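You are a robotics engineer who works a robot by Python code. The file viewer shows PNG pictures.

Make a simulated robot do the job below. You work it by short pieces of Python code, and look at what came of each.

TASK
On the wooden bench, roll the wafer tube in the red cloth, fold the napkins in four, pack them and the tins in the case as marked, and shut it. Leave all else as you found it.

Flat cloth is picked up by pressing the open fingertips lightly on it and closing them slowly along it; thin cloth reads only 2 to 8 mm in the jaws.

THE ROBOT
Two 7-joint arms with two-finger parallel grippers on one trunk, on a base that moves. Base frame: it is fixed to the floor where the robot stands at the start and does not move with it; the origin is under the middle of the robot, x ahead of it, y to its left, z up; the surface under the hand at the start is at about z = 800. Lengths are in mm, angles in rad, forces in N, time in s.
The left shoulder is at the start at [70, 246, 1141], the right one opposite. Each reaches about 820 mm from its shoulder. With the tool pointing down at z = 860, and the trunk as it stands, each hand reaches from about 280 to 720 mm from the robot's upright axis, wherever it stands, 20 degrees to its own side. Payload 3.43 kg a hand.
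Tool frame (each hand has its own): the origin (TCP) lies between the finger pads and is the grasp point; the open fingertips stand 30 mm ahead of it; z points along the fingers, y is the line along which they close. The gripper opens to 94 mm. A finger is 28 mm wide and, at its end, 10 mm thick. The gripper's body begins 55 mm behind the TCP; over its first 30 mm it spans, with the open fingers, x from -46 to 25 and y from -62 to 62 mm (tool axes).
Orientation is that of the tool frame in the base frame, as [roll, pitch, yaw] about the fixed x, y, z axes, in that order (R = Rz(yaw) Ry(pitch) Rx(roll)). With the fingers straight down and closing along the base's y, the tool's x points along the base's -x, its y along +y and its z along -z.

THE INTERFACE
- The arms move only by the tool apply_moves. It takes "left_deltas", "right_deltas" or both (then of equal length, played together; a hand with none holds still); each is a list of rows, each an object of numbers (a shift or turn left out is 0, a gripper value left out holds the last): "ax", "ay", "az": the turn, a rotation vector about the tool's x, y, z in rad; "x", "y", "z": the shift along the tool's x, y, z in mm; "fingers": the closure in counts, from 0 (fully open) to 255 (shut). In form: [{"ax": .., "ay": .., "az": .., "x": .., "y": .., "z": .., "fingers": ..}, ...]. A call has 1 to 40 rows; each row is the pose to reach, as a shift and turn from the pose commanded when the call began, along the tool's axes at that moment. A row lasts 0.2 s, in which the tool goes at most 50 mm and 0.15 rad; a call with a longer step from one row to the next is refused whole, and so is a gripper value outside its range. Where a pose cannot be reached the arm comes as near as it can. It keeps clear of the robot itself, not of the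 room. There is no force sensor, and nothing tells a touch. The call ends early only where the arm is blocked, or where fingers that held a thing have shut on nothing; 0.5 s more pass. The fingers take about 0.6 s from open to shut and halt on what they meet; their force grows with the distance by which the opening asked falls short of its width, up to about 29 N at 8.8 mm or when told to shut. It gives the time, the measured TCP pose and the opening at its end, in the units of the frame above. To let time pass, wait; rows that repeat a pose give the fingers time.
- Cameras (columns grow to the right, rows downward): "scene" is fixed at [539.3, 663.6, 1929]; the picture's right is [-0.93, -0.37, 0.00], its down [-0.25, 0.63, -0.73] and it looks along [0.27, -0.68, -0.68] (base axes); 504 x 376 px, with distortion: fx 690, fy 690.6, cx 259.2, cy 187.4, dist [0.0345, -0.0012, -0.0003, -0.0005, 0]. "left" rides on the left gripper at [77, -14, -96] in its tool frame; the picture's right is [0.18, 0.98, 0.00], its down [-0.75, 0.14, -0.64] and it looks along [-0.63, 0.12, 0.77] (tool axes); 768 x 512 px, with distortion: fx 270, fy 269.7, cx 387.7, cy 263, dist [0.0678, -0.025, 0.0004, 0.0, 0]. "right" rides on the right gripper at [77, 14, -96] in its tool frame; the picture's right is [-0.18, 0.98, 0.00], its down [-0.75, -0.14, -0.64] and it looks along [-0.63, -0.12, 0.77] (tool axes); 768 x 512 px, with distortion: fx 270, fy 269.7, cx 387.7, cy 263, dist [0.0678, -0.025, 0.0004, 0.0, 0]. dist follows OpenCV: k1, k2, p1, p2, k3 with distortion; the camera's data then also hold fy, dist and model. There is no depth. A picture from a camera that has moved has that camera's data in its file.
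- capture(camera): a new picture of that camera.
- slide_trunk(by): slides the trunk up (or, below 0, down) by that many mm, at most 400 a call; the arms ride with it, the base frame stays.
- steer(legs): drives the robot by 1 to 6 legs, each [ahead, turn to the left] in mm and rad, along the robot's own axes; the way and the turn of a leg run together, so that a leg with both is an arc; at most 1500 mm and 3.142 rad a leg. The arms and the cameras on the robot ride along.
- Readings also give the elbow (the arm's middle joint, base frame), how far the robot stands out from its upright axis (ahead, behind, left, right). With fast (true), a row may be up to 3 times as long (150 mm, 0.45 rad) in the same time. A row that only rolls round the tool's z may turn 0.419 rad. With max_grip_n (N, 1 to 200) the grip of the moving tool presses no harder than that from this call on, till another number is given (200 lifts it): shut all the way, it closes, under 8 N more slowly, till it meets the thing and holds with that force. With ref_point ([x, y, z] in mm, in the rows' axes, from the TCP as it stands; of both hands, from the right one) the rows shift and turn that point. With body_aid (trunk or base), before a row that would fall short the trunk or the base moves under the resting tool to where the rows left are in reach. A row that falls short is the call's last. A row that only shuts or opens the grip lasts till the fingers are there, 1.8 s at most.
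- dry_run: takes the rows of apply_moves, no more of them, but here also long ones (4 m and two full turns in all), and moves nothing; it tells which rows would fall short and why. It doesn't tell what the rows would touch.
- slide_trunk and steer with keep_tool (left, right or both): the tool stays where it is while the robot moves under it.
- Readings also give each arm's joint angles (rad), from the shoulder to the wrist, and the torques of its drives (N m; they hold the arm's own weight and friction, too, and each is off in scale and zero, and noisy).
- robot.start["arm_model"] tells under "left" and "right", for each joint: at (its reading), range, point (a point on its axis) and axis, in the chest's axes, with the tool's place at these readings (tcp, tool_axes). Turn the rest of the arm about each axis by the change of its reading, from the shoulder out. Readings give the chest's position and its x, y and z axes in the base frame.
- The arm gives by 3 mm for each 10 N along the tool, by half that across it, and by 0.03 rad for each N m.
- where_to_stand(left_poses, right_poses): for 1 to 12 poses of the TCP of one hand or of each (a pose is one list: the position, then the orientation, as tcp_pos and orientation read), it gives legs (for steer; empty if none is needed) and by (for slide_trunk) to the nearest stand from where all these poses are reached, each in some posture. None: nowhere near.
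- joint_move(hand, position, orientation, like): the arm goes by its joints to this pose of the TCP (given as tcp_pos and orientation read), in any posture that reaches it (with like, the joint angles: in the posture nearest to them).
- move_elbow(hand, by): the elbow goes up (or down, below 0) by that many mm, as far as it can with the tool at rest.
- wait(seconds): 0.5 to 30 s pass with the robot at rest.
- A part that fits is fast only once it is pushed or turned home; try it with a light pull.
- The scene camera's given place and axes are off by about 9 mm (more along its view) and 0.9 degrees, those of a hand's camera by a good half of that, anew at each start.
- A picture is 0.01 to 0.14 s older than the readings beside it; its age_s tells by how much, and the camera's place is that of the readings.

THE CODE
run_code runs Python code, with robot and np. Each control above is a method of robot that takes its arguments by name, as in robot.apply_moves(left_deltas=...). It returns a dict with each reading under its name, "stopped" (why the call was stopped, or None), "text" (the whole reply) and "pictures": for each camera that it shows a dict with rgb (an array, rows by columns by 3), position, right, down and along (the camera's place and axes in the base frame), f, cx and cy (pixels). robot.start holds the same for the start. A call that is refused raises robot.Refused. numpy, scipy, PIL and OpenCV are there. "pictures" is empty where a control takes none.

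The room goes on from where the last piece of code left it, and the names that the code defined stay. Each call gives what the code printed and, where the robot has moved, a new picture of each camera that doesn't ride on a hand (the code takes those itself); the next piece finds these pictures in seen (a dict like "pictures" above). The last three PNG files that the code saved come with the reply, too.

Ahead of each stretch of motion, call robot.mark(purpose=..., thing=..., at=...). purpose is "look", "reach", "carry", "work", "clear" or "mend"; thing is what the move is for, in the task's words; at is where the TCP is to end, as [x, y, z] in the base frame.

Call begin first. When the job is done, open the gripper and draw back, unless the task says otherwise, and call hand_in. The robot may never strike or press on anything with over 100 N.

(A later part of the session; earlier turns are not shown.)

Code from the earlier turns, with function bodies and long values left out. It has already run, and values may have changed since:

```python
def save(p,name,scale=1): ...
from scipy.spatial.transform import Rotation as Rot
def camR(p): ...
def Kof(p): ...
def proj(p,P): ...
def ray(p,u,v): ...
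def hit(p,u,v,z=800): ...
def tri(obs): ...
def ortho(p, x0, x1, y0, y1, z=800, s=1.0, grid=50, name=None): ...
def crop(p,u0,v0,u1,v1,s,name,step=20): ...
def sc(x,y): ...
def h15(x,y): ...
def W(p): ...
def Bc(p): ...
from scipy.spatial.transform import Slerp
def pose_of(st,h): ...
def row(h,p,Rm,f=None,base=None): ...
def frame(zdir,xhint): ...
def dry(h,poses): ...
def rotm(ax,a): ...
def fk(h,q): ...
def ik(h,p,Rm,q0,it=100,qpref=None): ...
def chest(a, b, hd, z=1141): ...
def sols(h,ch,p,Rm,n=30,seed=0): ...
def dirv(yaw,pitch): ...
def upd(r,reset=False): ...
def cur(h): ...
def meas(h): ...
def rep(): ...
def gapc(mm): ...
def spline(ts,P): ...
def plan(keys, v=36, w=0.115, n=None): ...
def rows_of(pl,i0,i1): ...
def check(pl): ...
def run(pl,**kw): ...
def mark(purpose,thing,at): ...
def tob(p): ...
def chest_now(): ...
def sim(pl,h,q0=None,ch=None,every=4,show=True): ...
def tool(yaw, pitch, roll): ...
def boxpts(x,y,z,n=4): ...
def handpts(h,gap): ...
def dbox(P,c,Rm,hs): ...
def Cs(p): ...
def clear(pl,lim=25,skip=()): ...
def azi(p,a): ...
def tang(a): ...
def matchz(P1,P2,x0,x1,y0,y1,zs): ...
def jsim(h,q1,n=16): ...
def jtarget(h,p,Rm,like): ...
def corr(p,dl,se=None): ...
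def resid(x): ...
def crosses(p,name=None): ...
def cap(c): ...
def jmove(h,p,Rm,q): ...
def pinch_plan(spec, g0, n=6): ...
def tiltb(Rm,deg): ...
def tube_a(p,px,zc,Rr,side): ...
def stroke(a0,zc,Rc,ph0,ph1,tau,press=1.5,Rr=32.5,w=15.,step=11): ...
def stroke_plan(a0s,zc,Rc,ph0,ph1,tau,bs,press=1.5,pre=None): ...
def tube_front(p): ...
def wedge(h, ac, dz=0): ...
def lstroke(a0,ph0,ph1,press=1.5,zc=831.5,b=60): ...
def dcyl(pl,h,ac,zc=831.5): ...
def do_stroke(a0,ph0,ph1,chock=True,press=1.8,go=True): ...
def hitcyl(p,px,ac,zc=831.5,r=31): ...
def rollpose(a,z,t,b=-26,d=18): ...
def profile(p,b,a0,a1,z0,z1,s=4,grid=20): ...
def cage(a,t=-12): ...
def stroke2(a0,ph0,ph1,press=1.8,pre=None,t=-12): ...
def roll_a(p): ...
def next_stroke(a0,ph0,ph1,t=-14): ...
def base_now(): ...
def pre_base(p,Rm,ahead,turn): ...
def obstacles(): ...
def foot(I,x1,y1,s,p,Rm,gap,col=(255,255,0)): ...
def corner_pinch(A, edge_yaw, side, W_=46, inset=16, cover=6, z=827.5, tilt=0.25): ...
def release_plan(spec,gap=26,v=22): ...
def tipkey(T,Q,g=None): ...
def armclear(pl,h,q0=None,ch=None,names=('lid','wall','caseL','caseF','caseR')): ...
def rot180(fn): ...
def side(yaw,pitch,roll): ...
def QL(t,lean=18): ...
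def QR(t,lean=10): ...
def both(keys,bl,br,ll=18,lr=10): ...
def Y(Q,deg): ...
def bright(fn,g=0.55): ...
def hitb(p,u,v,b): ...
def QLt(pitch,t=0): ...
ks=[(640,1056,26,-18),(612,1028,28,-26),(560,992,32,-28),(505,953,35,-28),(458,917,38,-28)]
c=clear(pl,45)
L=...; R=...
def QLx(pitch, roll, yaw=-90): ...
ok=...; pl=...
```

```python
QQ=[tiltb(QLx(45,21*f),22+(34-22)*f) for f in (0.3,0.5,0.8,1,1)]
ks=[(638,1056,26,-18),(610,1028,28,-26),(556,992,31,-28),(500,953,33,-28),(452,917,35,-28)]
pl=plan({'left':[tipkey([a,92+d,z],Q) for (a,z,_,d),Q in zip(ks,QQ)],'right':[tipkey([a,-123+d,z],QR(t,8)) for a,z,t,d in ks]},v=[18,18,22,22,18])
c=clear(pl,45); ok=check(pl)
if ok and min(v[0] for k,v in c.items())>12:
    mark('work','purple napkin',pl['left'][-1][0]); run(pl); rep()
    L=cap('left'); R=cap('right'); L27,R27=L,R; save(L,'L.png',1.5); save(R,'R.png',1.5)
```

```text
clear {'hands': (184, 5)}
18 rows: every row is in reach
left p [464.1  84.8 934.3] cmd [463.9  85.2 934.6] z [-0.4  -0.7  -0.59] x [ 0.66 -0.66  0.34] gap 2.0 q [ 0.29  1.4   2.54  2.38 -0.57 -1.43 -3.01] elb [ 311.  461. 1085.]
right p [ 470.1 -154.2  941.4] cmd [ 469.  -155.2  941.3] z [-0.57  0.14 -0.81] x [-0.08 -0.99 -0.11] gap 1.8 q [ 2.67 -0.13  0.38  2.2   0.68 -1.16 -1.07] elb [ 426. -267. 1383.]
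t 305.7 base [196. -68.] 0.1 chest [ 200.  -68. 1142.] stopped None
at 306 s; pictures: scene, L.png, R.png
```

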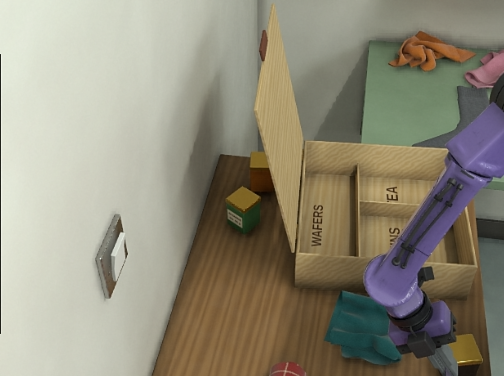

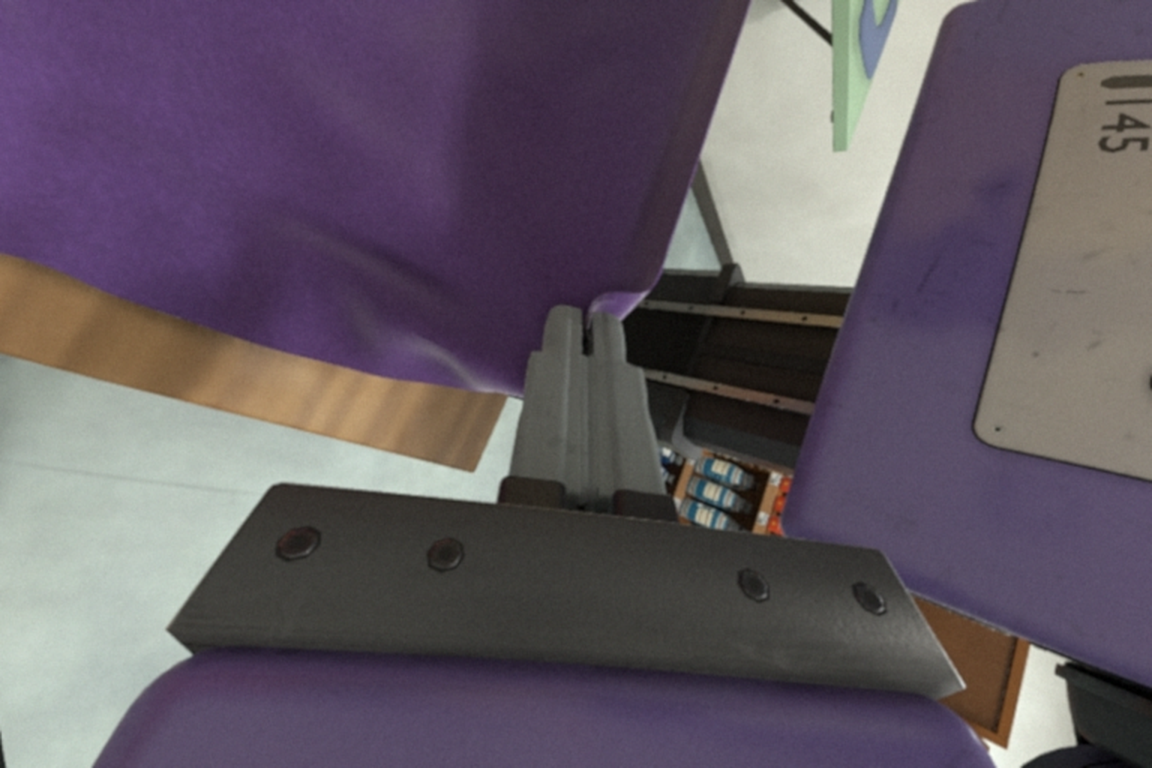

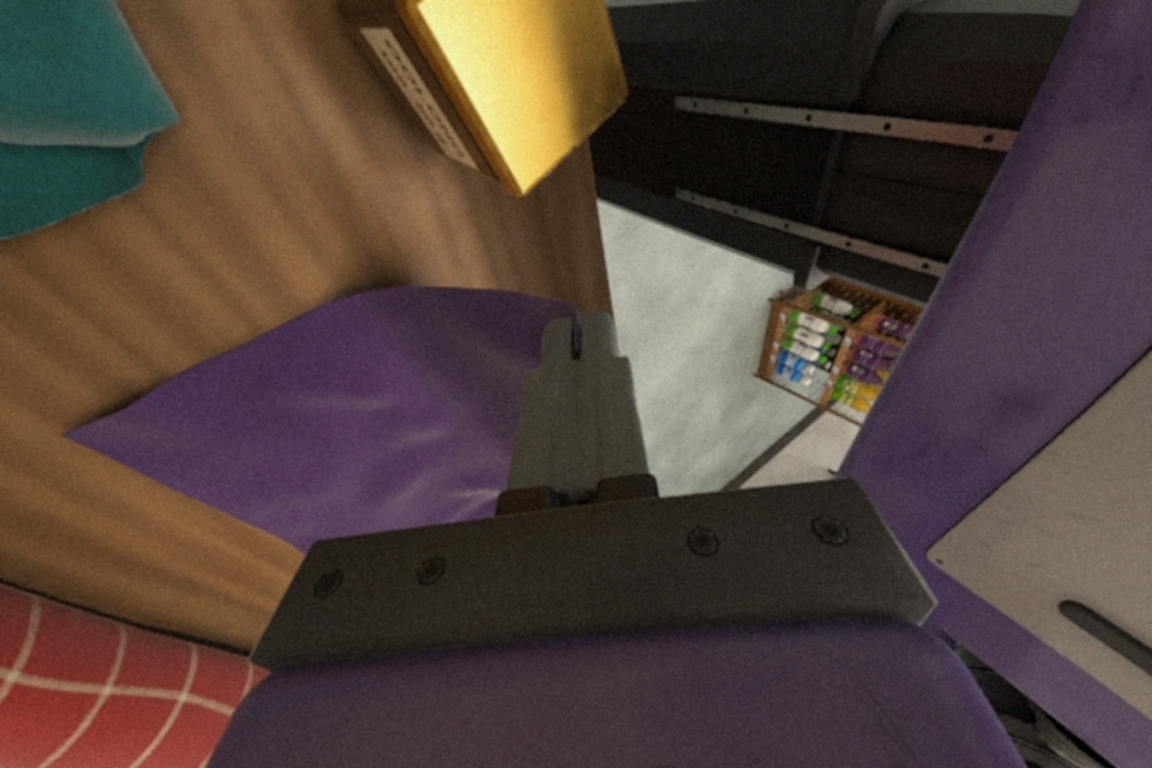

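```python
print('BR',hit(R,43,290,802).round(),hit(R,200,366,802).round(),hit(R,240,195,802).round(), 'left edge',hit(L,0,169,802).round(),hit(L,120,213,802).round(),hit(L,200,238,802).round())
ortho(L,400,680,-220,140,802,2.8,20,'o.png'); ortho(R,400,680,-220,140,802,2.8,20,'o2.png')
```

```text
BR [ 633. -150.  802.] [628. -18. 802.] [ 508. -150.  802.] left edge [563. 110. 802.] [523. 110. 802.] [484. 107. 802.]
at 306 s; pictures: o.png, o2.png
```

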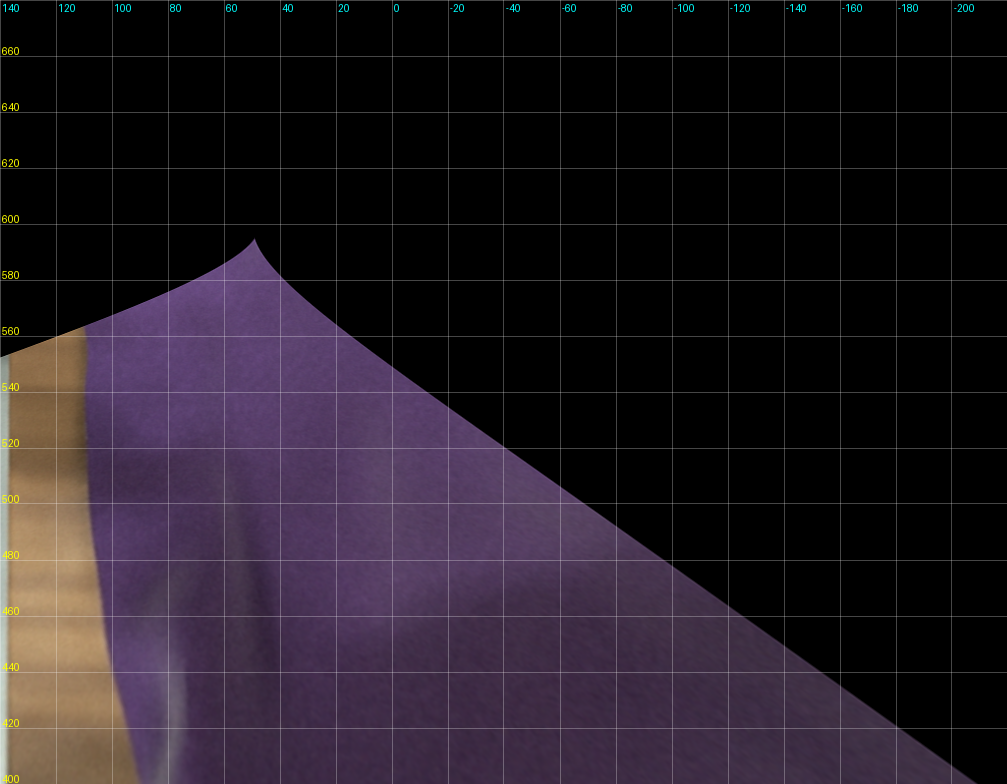

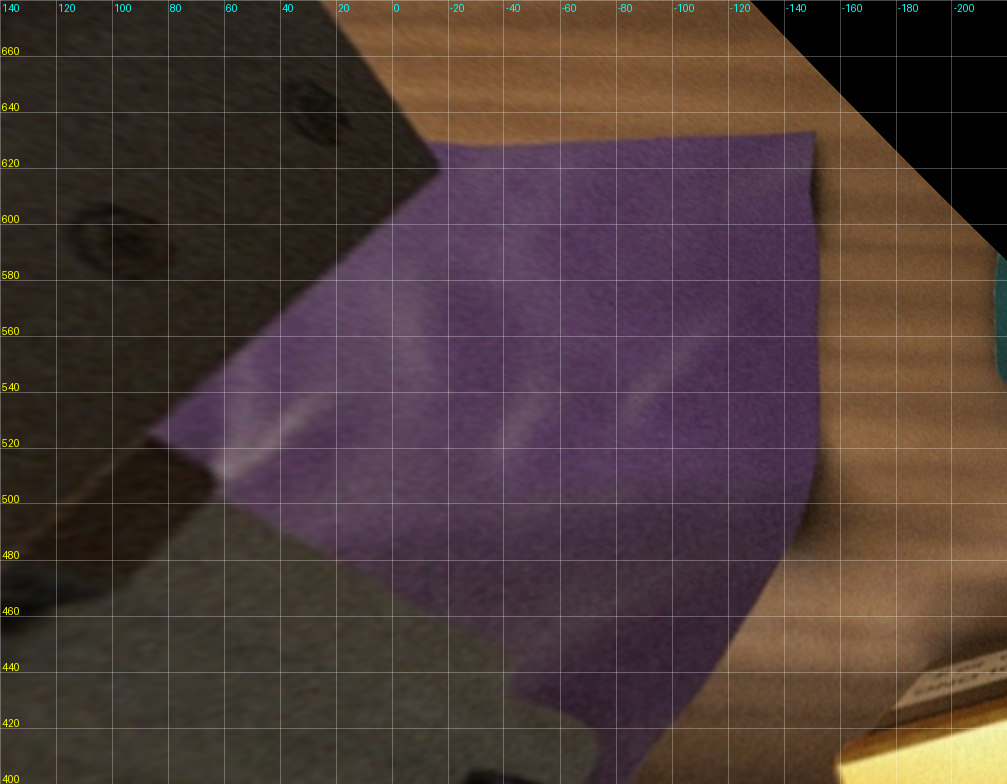

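```python
Ql2=tiltb(QLx(48,18),20)
kl=[tipkey([500,70,919],QQ[-1]),tipkey([548,74,888],tiltb(QLx(46,20),28)),tipkey([586,76,832],Ql2)]
kr=[tipkey([500,-145,919],QR(33,8)),tipkey([548,-140,888],QR(31,8)),tipkey([586,-138,832],QR(30,8))]
pl=plan({'left':kl,'right':kr},v=[18,18,16],w=0.1)
c=clear(pl,45); ok=check(pl)
if ok and min(v[0] for v in c.values())>12:
    mark('work','purple napkin',pl['left'][-1][0]); run(pl); rep()
    L=cap('left'); R=cap('right'); L28,R28=L,R; save(L,'L.png',1.5); save(R,'R.png',1.5)
```

```text
clear {('left', 'body', 'roll'): (19.5, 11), ('left', 'fing', 'bench'): (19.9, 11), ('right', 'body', 'roll'): (9.6, 11), ('right', 'fing', 'bench'): (25.3, 11), 'hands': (177, 11)}
12 rows: left hand would fall short: row 10, 11, 12 (row 10: joint 3, 7 at its end (1 is at the shoulder); short by 8.0 mm and 0.017 rad; another posture of the arm reaches the last pose; with body_aid the robot looks for a place from which the rows are in reach)
at 306 s; pictures: scene
```

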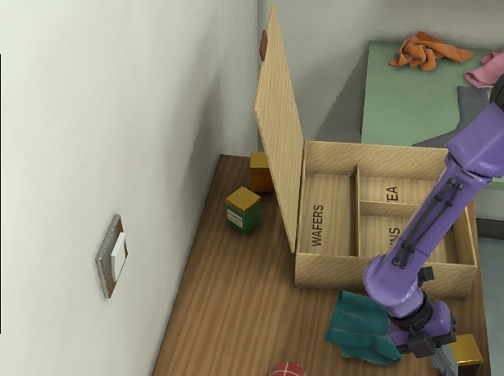

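```python
for pitch,roll,t in [(52,26,18),(54,32,14),(56,38,12),(60,42,10)]:
    Ql2=tiltb(QLx(pitch,roll),t); Sl=Slerp([0,1],Rot.from_matrix([QQ[-1],Ql2]))
    kl=[tipkey([500,70,919],Sl(0.25).as_matrix()),tipkey([548,74,888],Sl(0.65).as_matrix()),tipkey([586,76,832],Ql2)]
    kr=[tipkey([500,-145,919],QR(30,8)),tipkey([548,-140,888],QR(23,8)),tipkey([586,-138,832],QR(16,8))]
    pl=plan({'left':kl,'right':kr},v=[18,18,16],w=0.1)
    pl2=plan({'left':kl+[tipkey([597,76,816],Ql2)],'right':kr+[tipkey([597,-138,816],QR(14,8))]},v=18,w=0.1)
    print(pitch,roll,t,Ql2[:,1].round(2)); c=clear(pl2,45); ok=check(pl2)
    if ok and min(v[0] for k,v in c.items() if 'fing' not in k)>10: break
else: ok=False
if ok:
    mark('work','purple napkin',pl['left'][-1][0]); run(pl); rep()
    L=cap('left'); R=cap('right'); L28,R28=L,R; save(L,'L.png',1.5); save(R,'R.png',1.5)
```

```text
52 26 18 [-0.77 -0.35  0.53]
clear {('left', 'fing', 'bench'): (5.2, 12), ('left', 'body', 'roll'): (13.5, 12), ('left', 'cam', 'roll'): (31.0, 12), ('right', 'fing', 'bench'): (11.7, 12), ('right', 'body', 'roll'): (18.3, 12), 'hands': (172, 10)}
13 rows: every row is in reach
left p [592.6  95.5 853.9] cmd [593.3  94.5 854.5] z [-0.24 -0.61 -0.75] x [ 0.59 -0.71  0.39] gap 2.0 q [ 0.52  1.02  2.37  1.96 -0.9  -1.62 -3.01] elb [ 371.  414. 1005.]
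right p [ 594.9 -141.4  860.3] cmd [ 594.2 -142.2  860.6] z [-0.27  0.14 -0.95] x [-0.04 -0.99 -0.13] gap 1.8 q [ 2.38 -0.21  0.29  1.88  0.48 -0.81 -1.2 ] elb [ 485. -244. 1326.]
t 308.9 base [196. -68.] 0.1 chest [ 200.  -68. 1142.] stopped None
at 309 s; pictures: scene, L.png, R.png
```

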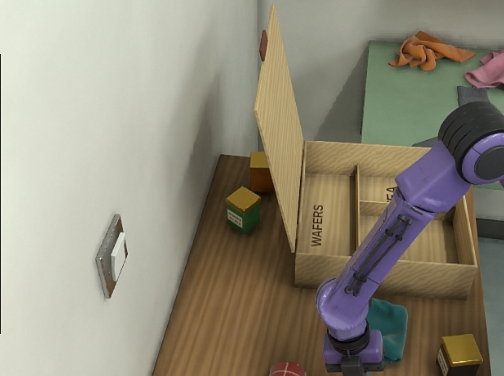

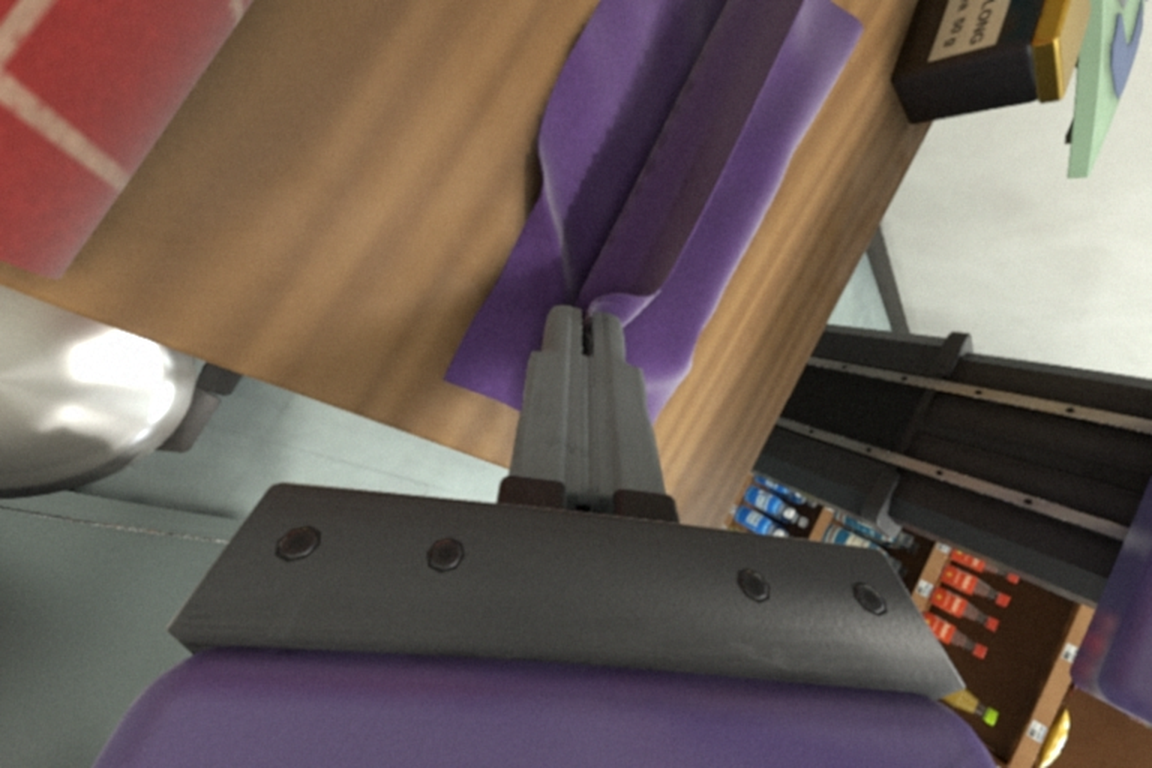

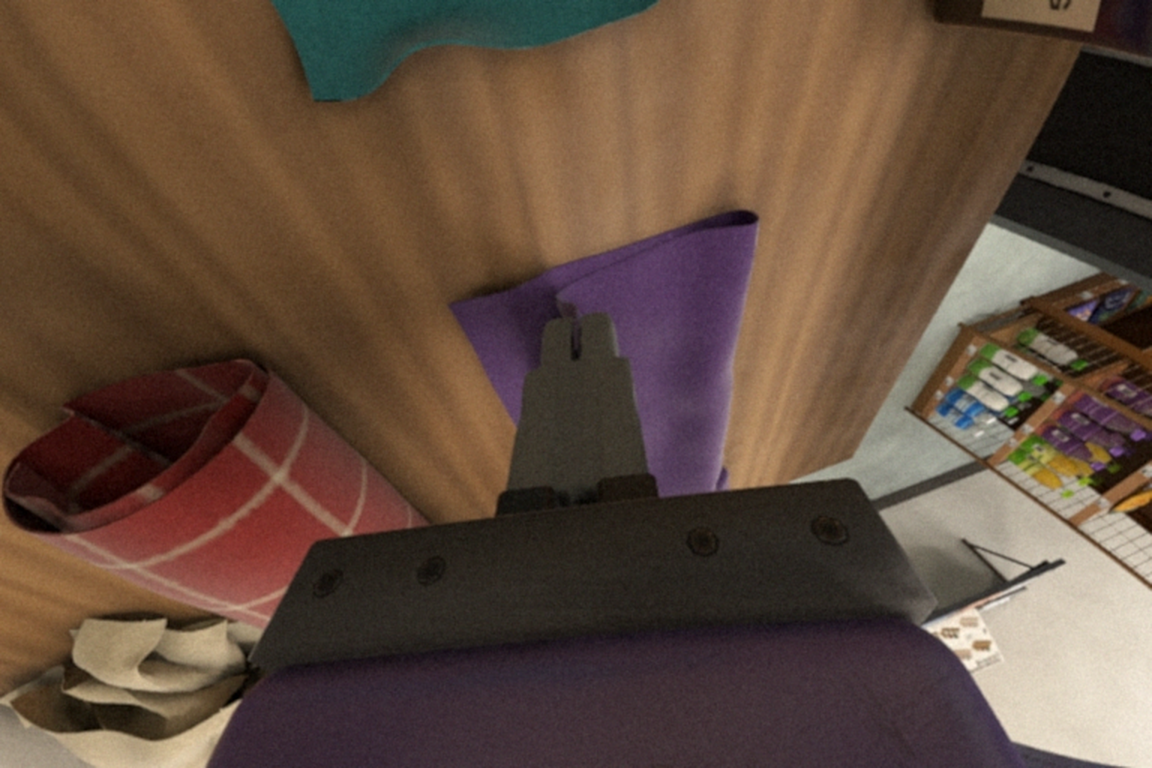

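```python
print('BR',hit(R,300,203,802).round(),'crease R',hit(R,504,143,805).round(), 'BL',hit(L,296,252,802).round(),'crease L',[hit(L,u,v,806).round() for u,v in [(460,243),(470,215),(520,125),(436,280),(574,18)]])
crop(L,280,100,540,300,4,'c1.png',10); bright('c1.png',0.7)
```

```text
BR [ 629. -151.  802.] crease R [ 499. -146.  805.] BL [610. 113. 802.] crease L [array([490.,  45., 806.]), array([496.,  21., 806.]), array([494., -67., 806.]), array([495.,  83., 806.]), array([ 498., -168.,  806.])]
at 309 s; pictures: c1.png
```

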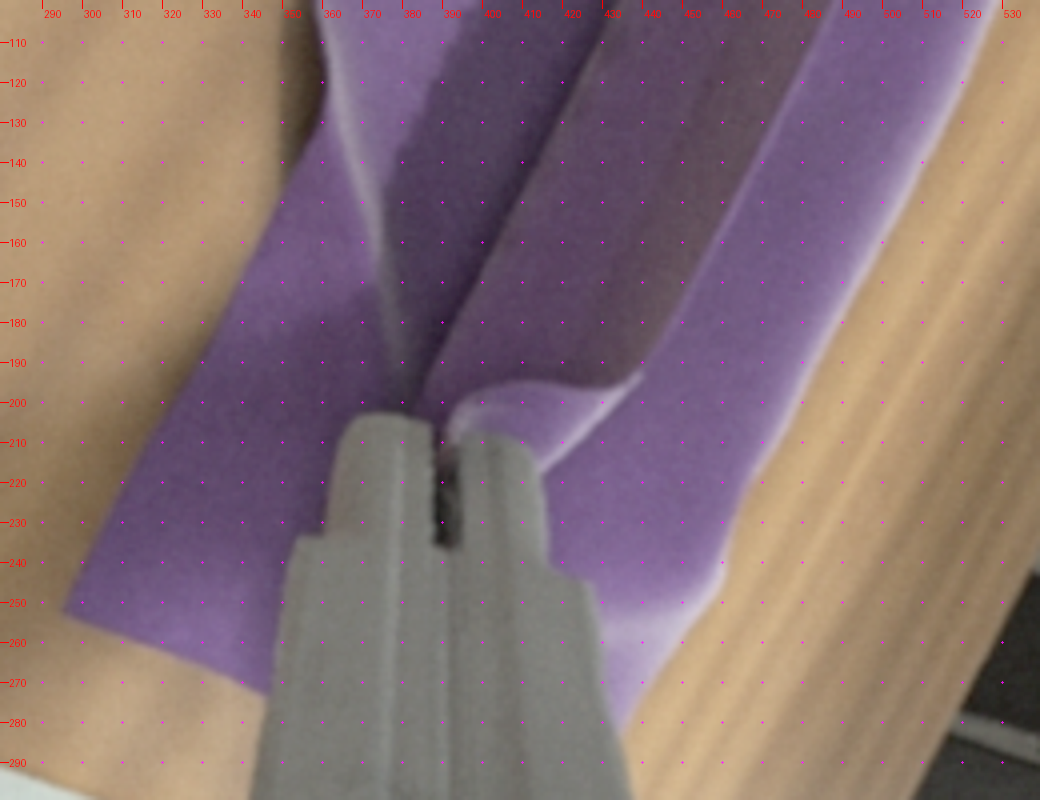

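```python
pl=plan({'left':[tipkey([577,76,817],Ql2)],'right':[tipkey([592,-138,815],QR(16,8))]},v=10,w=0.09)
c=clear(pl,45); ok=check(pl)
if ok:
    mark('work','purple napkin',pl['left'][-1][0]); run(pl)
    Qe=tool(35,90,0); Sl=Slerp([0,1],Rot.from_matrix([Ql2,Qe]))
    pl=release_plan({'left':[tipkey([592,84,822],Ql2),tipkey([598,108,872],Sl(0.2).as_matrix()),tipkey([610,120,925],Sl(0.6).as_matrix()),tipkey([630,125,965],Qe)],
                     'right':[tipkey([602,-138,820],QR(13,8)),tipkey([596,-130,868],Y(QR(6,4),-15)),tipkey([580,-80,890],tool(222,90,0)),tipkey([568,-22,870],tool(178,90,0))]},gap=22,v=22)
    pl['right']=[(p,Q,f if i<7 else gapc(46)) for i,(p,Q,f) in enumerate(pl['right'])]
    c=clear(pl,45); ok=check(pl); sim(pl,'left'); sim(pl,'right')
    if ok and min(v[0] for k,v in c.items() if 'fing' not in k)>10:
        mark('clear','purple napkin',pl['right'][-1][0]); run(pl); rep()
    L=cap('left'); R=cap('right'); L29,R29=L,R; save(L,'L.png',1.5); save(R,'R.png',1.5)
```

```text
clear {('left', 'fing', 'bench'): (6.2, 1), ('left', 'body', 'roll'): (25.9, 0), ('left', 'cam', 'roll'): (37.2, 1), ('right', 'fing', 'bench'): (10.4, 1), ('right', 'body', 'roll'): (17.7, 1), 'hands': (169, 1)}
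2 rows: every row is in reach
clear {('left', 'fing', 'bench'): (0.3, 0), ('left', 'body', 'roll'): (22.9, 2), ('left', 'cam', 'roll'): (37.2, 0), ('right', 'fing', 'bench'): (7.3, 0), ('right', 'body', 'roll'): (17.7, 0), 'hands': (45, 15)}
17 rows: every row is in reach
0 [584.  94. 839.] [ 0.36  0.95  2.51  1.97 -0.97 -1.7  -2.98] [355. 403. 979.] 0.0 0.0
4 [601. 120. 879.] [ 0.42  1.05  2.55  2.03 -0.94 -1.69 -2.74] [ 355.  422. 1008.] 0.0 0.0
8 [605. 129. 934.] [ 0.63  1.16  2.48  2.19 -1.02 -1.73 -2.02] [ 366.  437. 1049.] 0.0 0.0
12 [616. 128. 971.] [ 0.96  1.08  2.28  2.2  -0.96 -2.03 -1.25] [ 408.  423. 1067.] 0.0 0.0
16 [630. 125. 995.] [ 1.29  0.95  2.01  2.09 -0.77 -2.31 -0.59] [ 455.  399. 1101.] 0.0 0.0
0 [ 600. -142.  844.] [ 2.32 -0.22  0.28  1.85  0.47 -0.79 -1.22] [ 496. -244. 1312.] 0.0 0.0
4 [ 603. -137.  884.] [ 2.52 -0.28  0.31  1.97  0.52 -0.69 -1.09] [ 453. -225. 1350.] 0.0 0.0
8 [ 587. -104.  916.] [ 2.71 -0.38  0.45  2.03  0.5  -0.68 -0.49] [ 404. -194. 1372.] 0.4 0.0
12 [575. -57. 915.] [ 2.68 -0.38  0.6   1.95  0.22 -0.69  0.37] [ 410. -190. 1366.] 0.9 0.0
16 [568. -22. 900.] [ 2.56 -0.38  0.68  1.87  0.01 -0.7   1.12] [ 432. -189. 1349.] 1.0 0.0
left p [629.8 125.5 995. ] cmd [630. 125. 995.] z [ 0. -0. -1.] x [0.82 0.57 0.  ] gap 22.0 q [ 1.42  0.98  1.86  2.09 -0.8  -2.18 -0.68] elb [ 451.  404. 1125.]
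right p [569.1 -21.  899.3] cmd [568. -22. 900.] z [ 0. -0. -1.] x [-1.    0.03 -0.  ] gap 45.8 q [ 2.35 -0.17  0.81  1.86 -0.5  -0.84  1.55] elb [ 486. -243. 1327.]
t 316.0 base [196. -68.] 0.1 chest [ 200.  -68. 1144.] stopped None
at 316 s; pictures: scene, L.png, R.png
```

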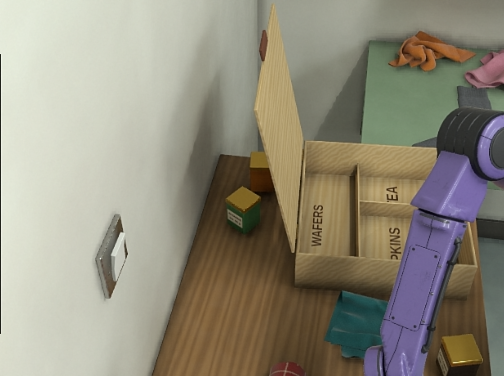

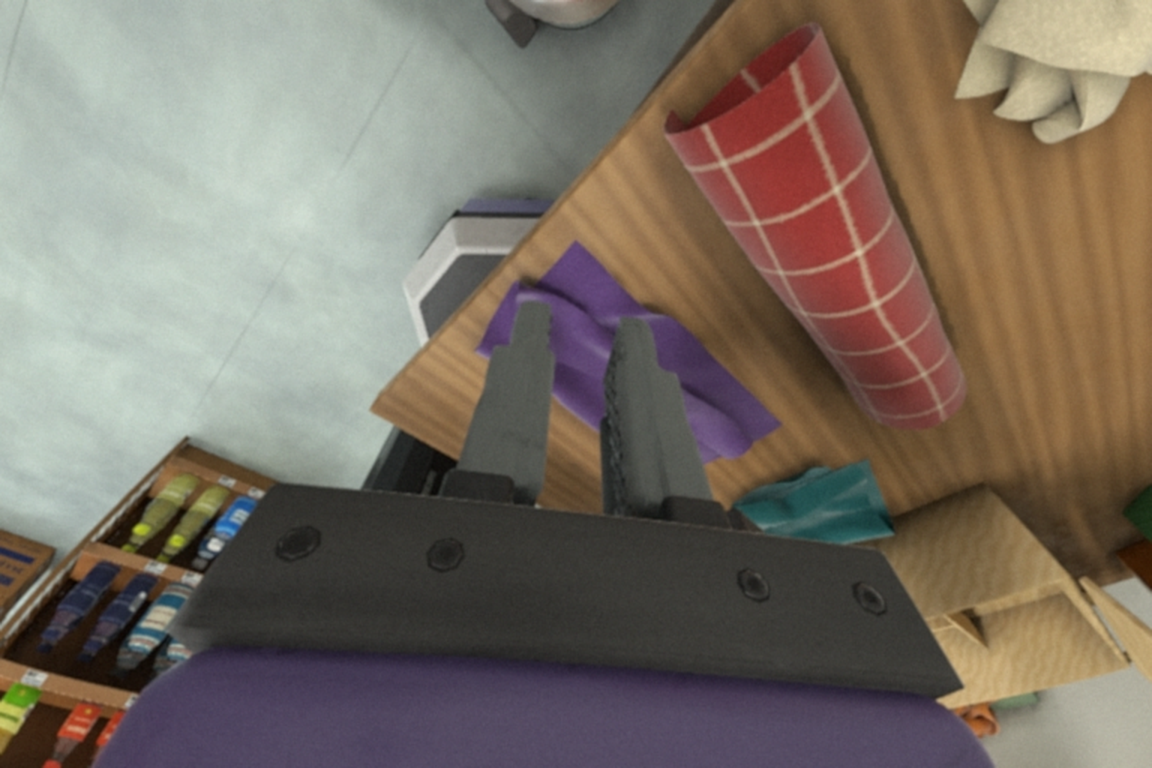

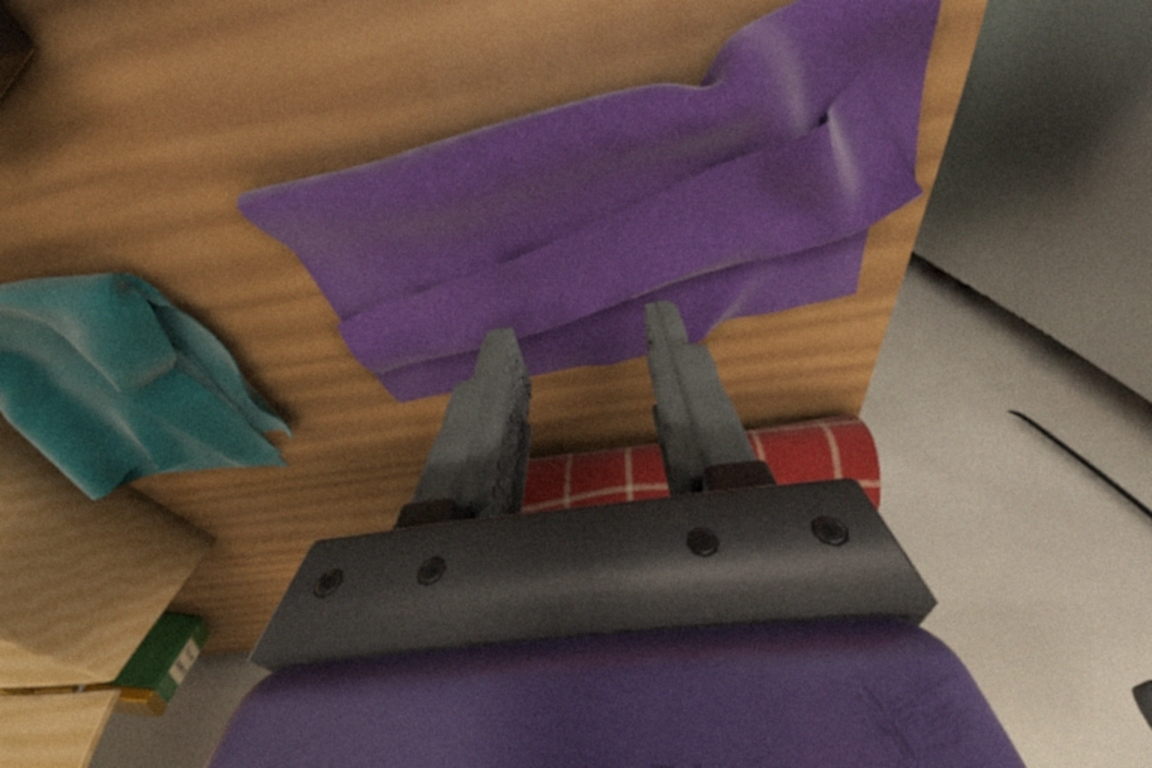

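```python
ortho(R,440,680,-220,140,806,3,20,'o2.png'); crop(R,420,0,660,240,4.2,'c1.png',10); crop(R,140,110,380,290,4.2,'c2.png',10)
```

```text
at 316 s; pictures: o2.png, c1.png, c2.png
```

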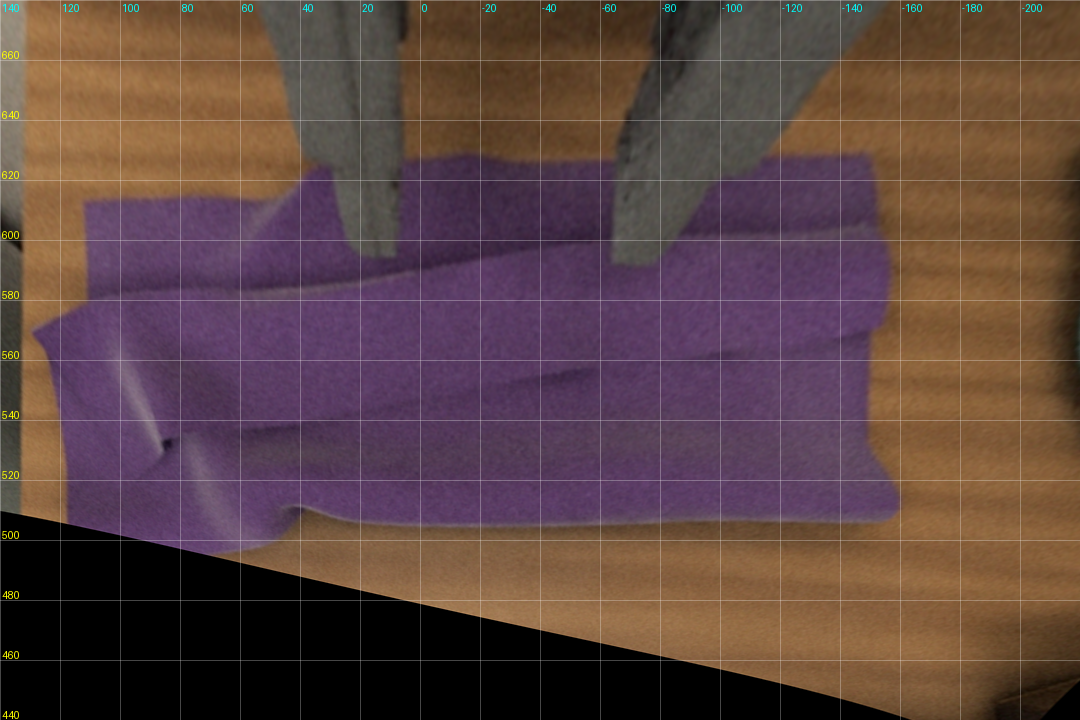

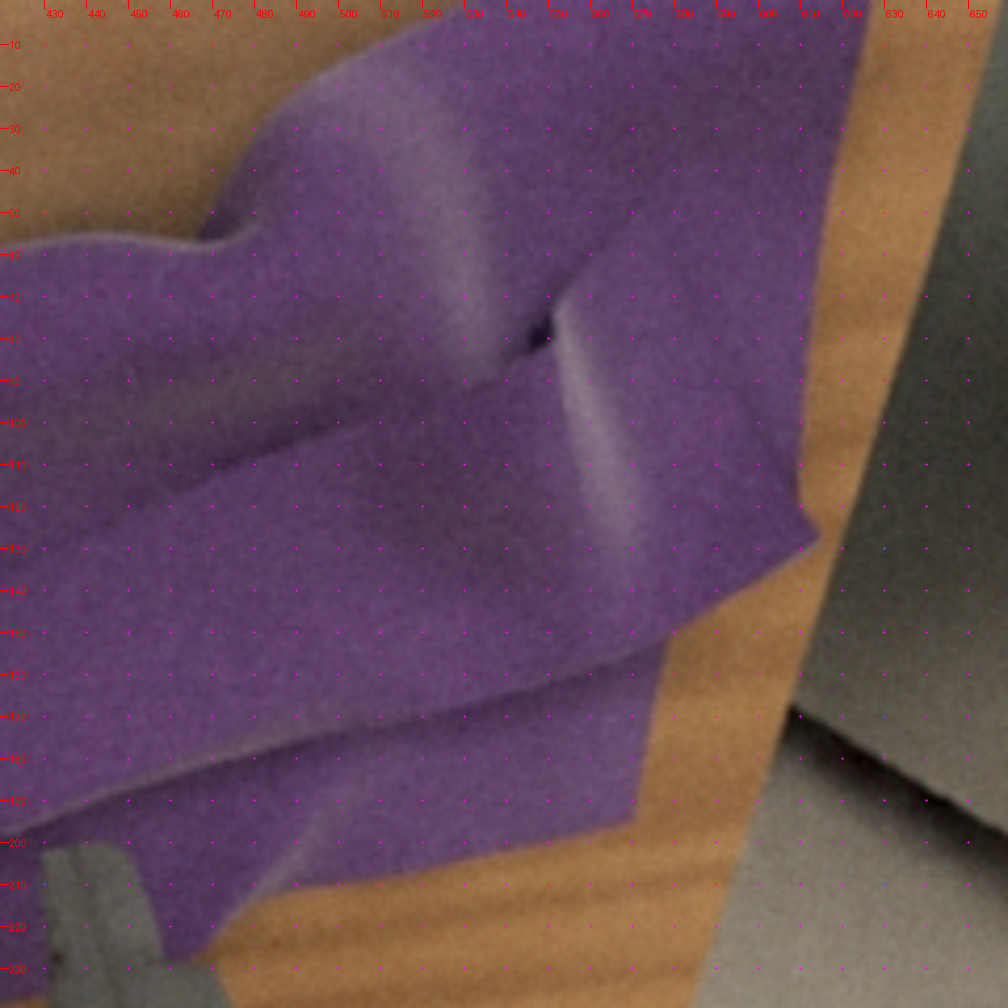

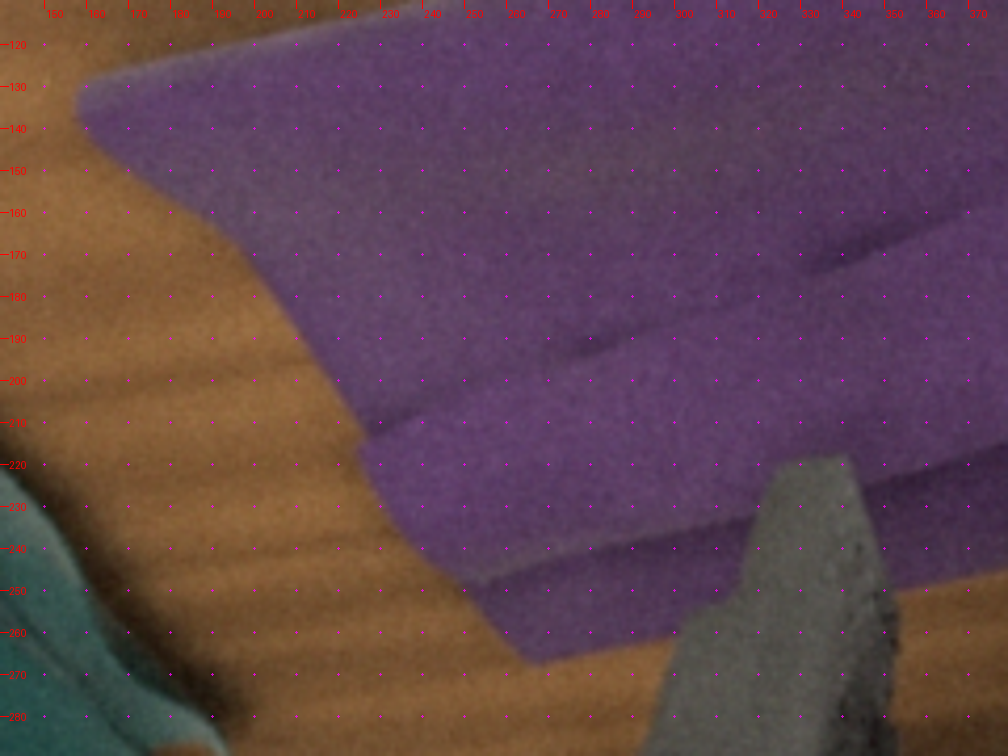

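```python
Qlf=tiltb(tool(-90,90,180),-1.2); Qrf=tiltb(tool(90,90,180),-1.2)
pl=plan({'left':[tipkey([570,90,905],tool(65,90,0),10),tipkey([519,62,830],Qlf,3),tipkey([518,62,801.5],Qlf,3)],
         'right':[tipkey([552,-80,868],tool(228,90,0),20),tipkey([541,-108,830],Qrf,3),tipkey([540,-108,801.5],Qrf,3)]},v=[30,26,10],w=0.14)
c=clear(pl,45); ok=check(pl); sim(pl,'left'); sim(pl,'right')
if ok and min(v[0] for k,v in c.items() if 'fing' not in k)>10:
    mark('mend','purple napkin',pl['right'][-1][0]); run(pl); rep()
    L=cap('left'); R=cap('right'); crop(L,240,120,560,320,3.4,'c1.png',20); crop(R,240,120,560,320,3.4,'c2.png',20)
```

```text
clear {('left', 'fing', 'bench'): (1.3, 15), ('right', 'fing', 'bench'): (1.3, 15), 'hands': (47, 2)}
16 rows: every row is in reach
0 [625. 122. 990.] [ 1.42  0.98  1.84  2.11 -0.82 -2.16 -0.6 ] [ 452.  404. 1125.] 0.0 0.0
4 [589. 101. 956.] [ 1.39  0.99  1.76  2.23 -0.94 -2.04 -0.24] [ 450.  405. 1117.] 0.0 0.0
8 [549.  78. 911.] [ 1.33  0.97  1.66  2.35 -1.13 -1.93  0.13] [ 452.  400. 1101.] 0.0 0.0
12 [518.  62. 860.] [ 1.23  0.92  1.55  2.39 -1.37 -1.84  0.49] [ 455.  391. 1077.] 0.0 0.0
15 [517.  62. 831.] [ 1.16  0.91  1.52  2.35 -1.48 -1.79  0.45] [ 452.  390. 1062.] 0.0 0.0
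0 [567. -27. 900.] [ 2.33 -0.13  0.82  1.89 -0.55 -0.85  1.46] [ 490. -253. 1326.] 0.0 0.0
4 [557. -64. 899.] [ 2.29  0.03  0.83  2.02 -0.75 -0.88  1.09] [ 502. -300. 1321.] 0.0 0.0
8 [547. -93. 891.] [ 2.23  0.16  0.85  2.12 -0.93 -0.93  0.71] [ 511. -339. 1306.] 0.0 0.0
12 [ 540. -108.  860.] [ 2.12  0.22  0.83  2.16 -1.14 -0.94  0.35] [ 526. -355. 1277.] 0.0 0.0
15 [ 539. -108.  831.] [ 2.06  0.18  0.79  2.13 -1.23 -0.89  0.38] [ 536. -343. 1261.] 0.0 0.0
left p [517.3  62.5 831.7] cmd [517.4  62.  831.5] z [ 0.02  0.   -1.  ] x [0. 1. 0.] gap 4.2 q [ 1.18  0.91  1.5   2.36 -1.47 -1.79  0.46] elb [ 453.  390. 1064.]
right p [ 539.8 -107.   831.8] cmd [ 539.4 -108.   831.5] z [ 0.02 -0.   -1.  ] x [-0. -1.  0.] gap 3.2 q [ 2.06  0.18  0.79  2.12 -1.22 -0.9   0.37] elb [ 536. -343. 1260.]
t 320.6 base [196. -68.] 0.1 chest [ 200.  -68. 1142.] stopped None
at 321 s; pictures: scene, c1.png, c2.png
```

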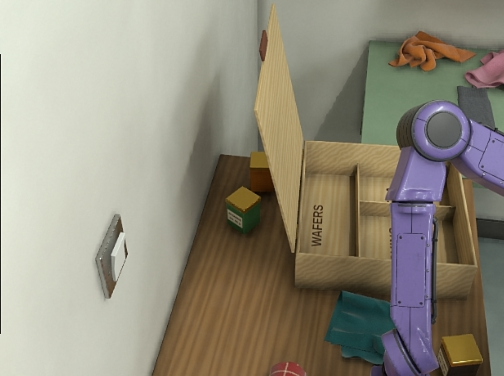

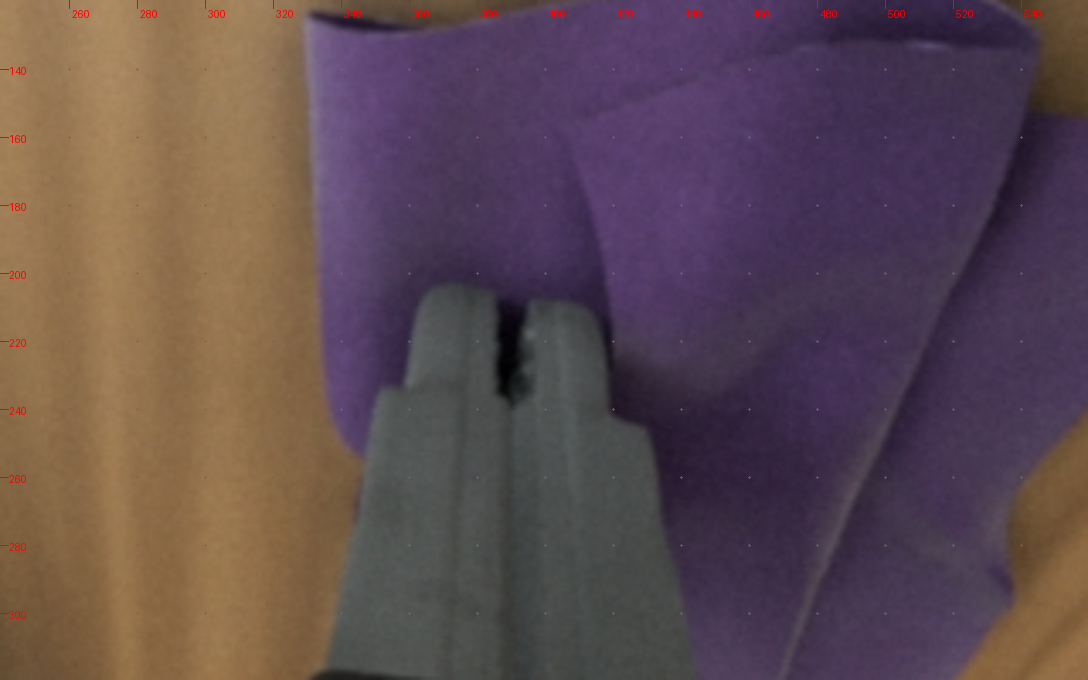

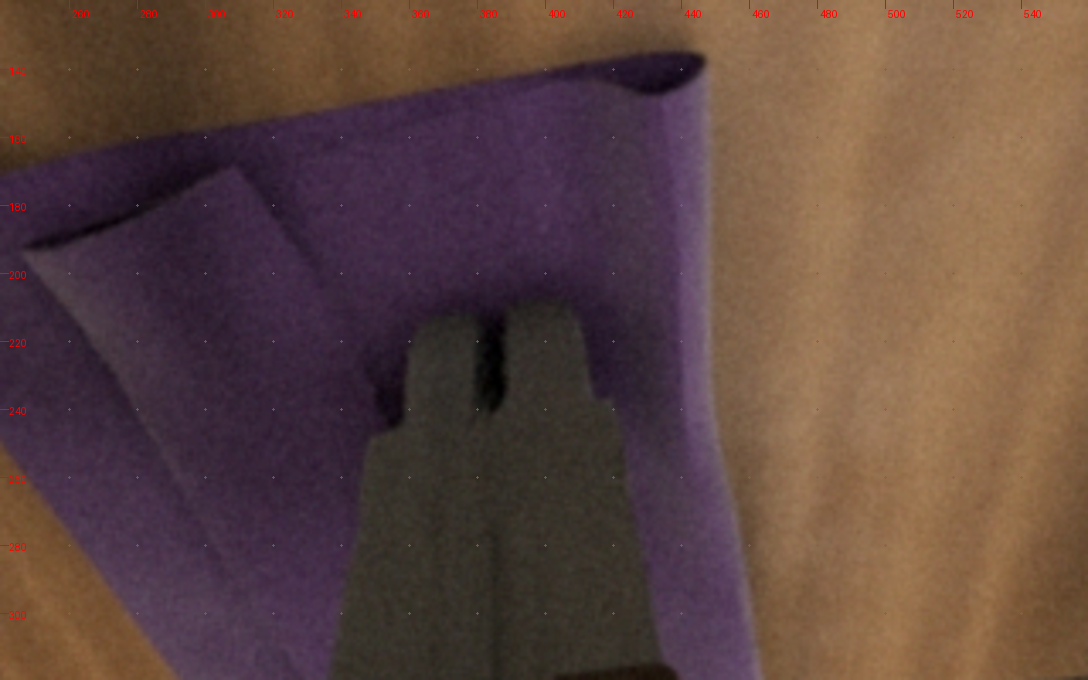

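```python
pl={}
for h in ('left','right'):
    p,Q=cur(h); o=[]; u=Q[:,1]*np.sign(Q[0,1])
    for g in (3,12,22,33,44,55,66,77,88):
        o.append((p+[0,0,-1.4]+u*(g-3)/2,Q,gapc(g)))
    pl[h]=o
c=clear(pl,45); ok=check(pl)
if ok:
    mark('mend','purple napkin',pl['right'][-1][0]); run(pl); rep()
    L=cap('left'); R=cap('right'); save(L,'L.png',1.5); save(R,'R.png',1.5)
```

```text
clear {('left', 'fing', 'bench'): (-0.1, 8), ('right', 'fing', 'bench'): (-0.1, 8), 'hands': (62, 8)}
9 rows: every row is in reach
left p [558.7  62.4 832.2] cmd [559.9  62.  831. ] z [ 0.02 -0.   -1.  ] x [0. 1. 0.] gap 88.3 q [ 1.2   0.87  1.54  2.22 -1.42 -1.77  0.35] elb [ 463.  382. 1066.]
right p [ 581.8 -107.4  832.3] cmd [ 581.9 -108.   831. ] z [ 0.02 -0.   -1.  ] x [-0. -1.  0.] gap 87.9 q [ 2.02  0.21  0.8   2.   -1.13 -0.95  0.23] elb [ 539. -353. 1247.]
t 323.0 base [196. -68.] 0.1 chest [ 200.  -68. 1142.] stopped None
at 323 s; pictures: scene, L.png, R.png
```

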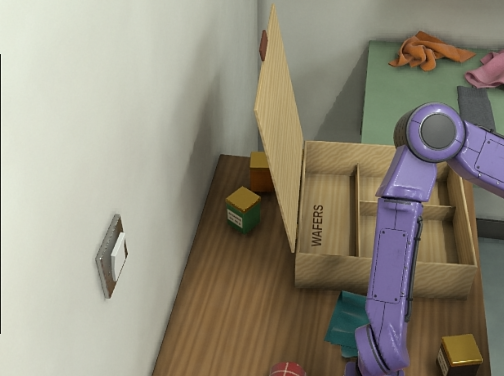

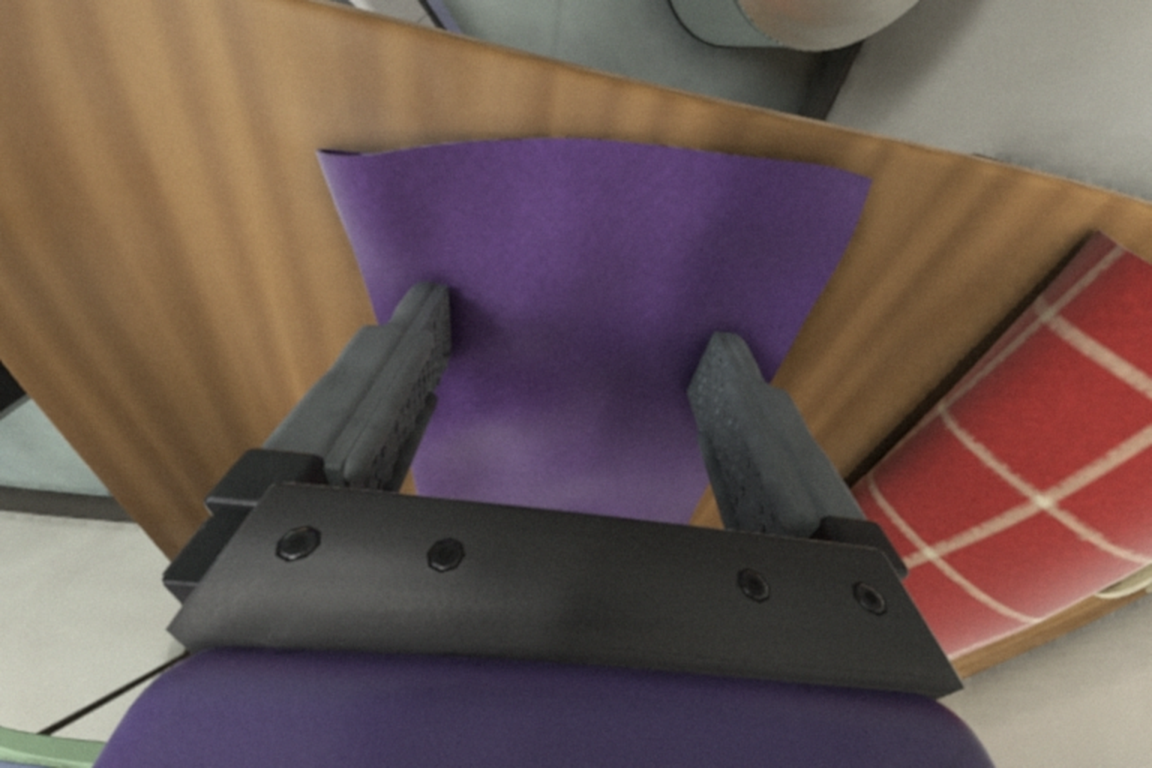

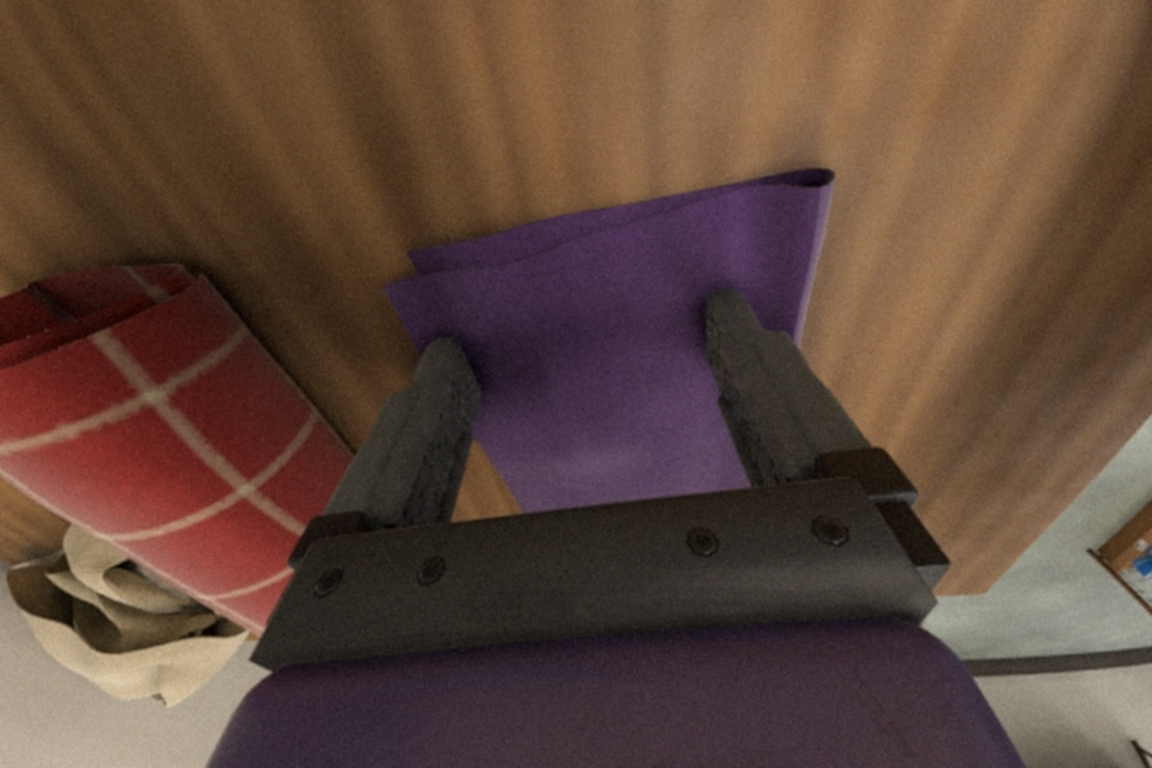

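```python
L30,R30=L,R
print('L far',hit(L,581,120,804).round(),'L crease',hit(L,211,101,806).round(),'R top',hit(R,257,190,804).round(),'R bot',hit(R,272,168,802).round(),'R crease',hit(R,555,115,806).round())
print([hit(L,u,v,804).round() for u,v in [(463,348),(277,328)]],[hit(R,u,v,804).round() for u,v in [(348,340),(499,322)]])
```

```text
L far [629. 126. 804.] L crease [485. 107. 806.] R top [ 643. -141.  804.] R bot [ 631. -150.  802.] R crease [ 505. -149.  806.]
[array([641., -39., 804.]), array([497., -36., 804.])] [array([634.,  -7., 804.]), array([516., -11., 804.])]
at 323 s; pictures: none, as the robot has not moved
```

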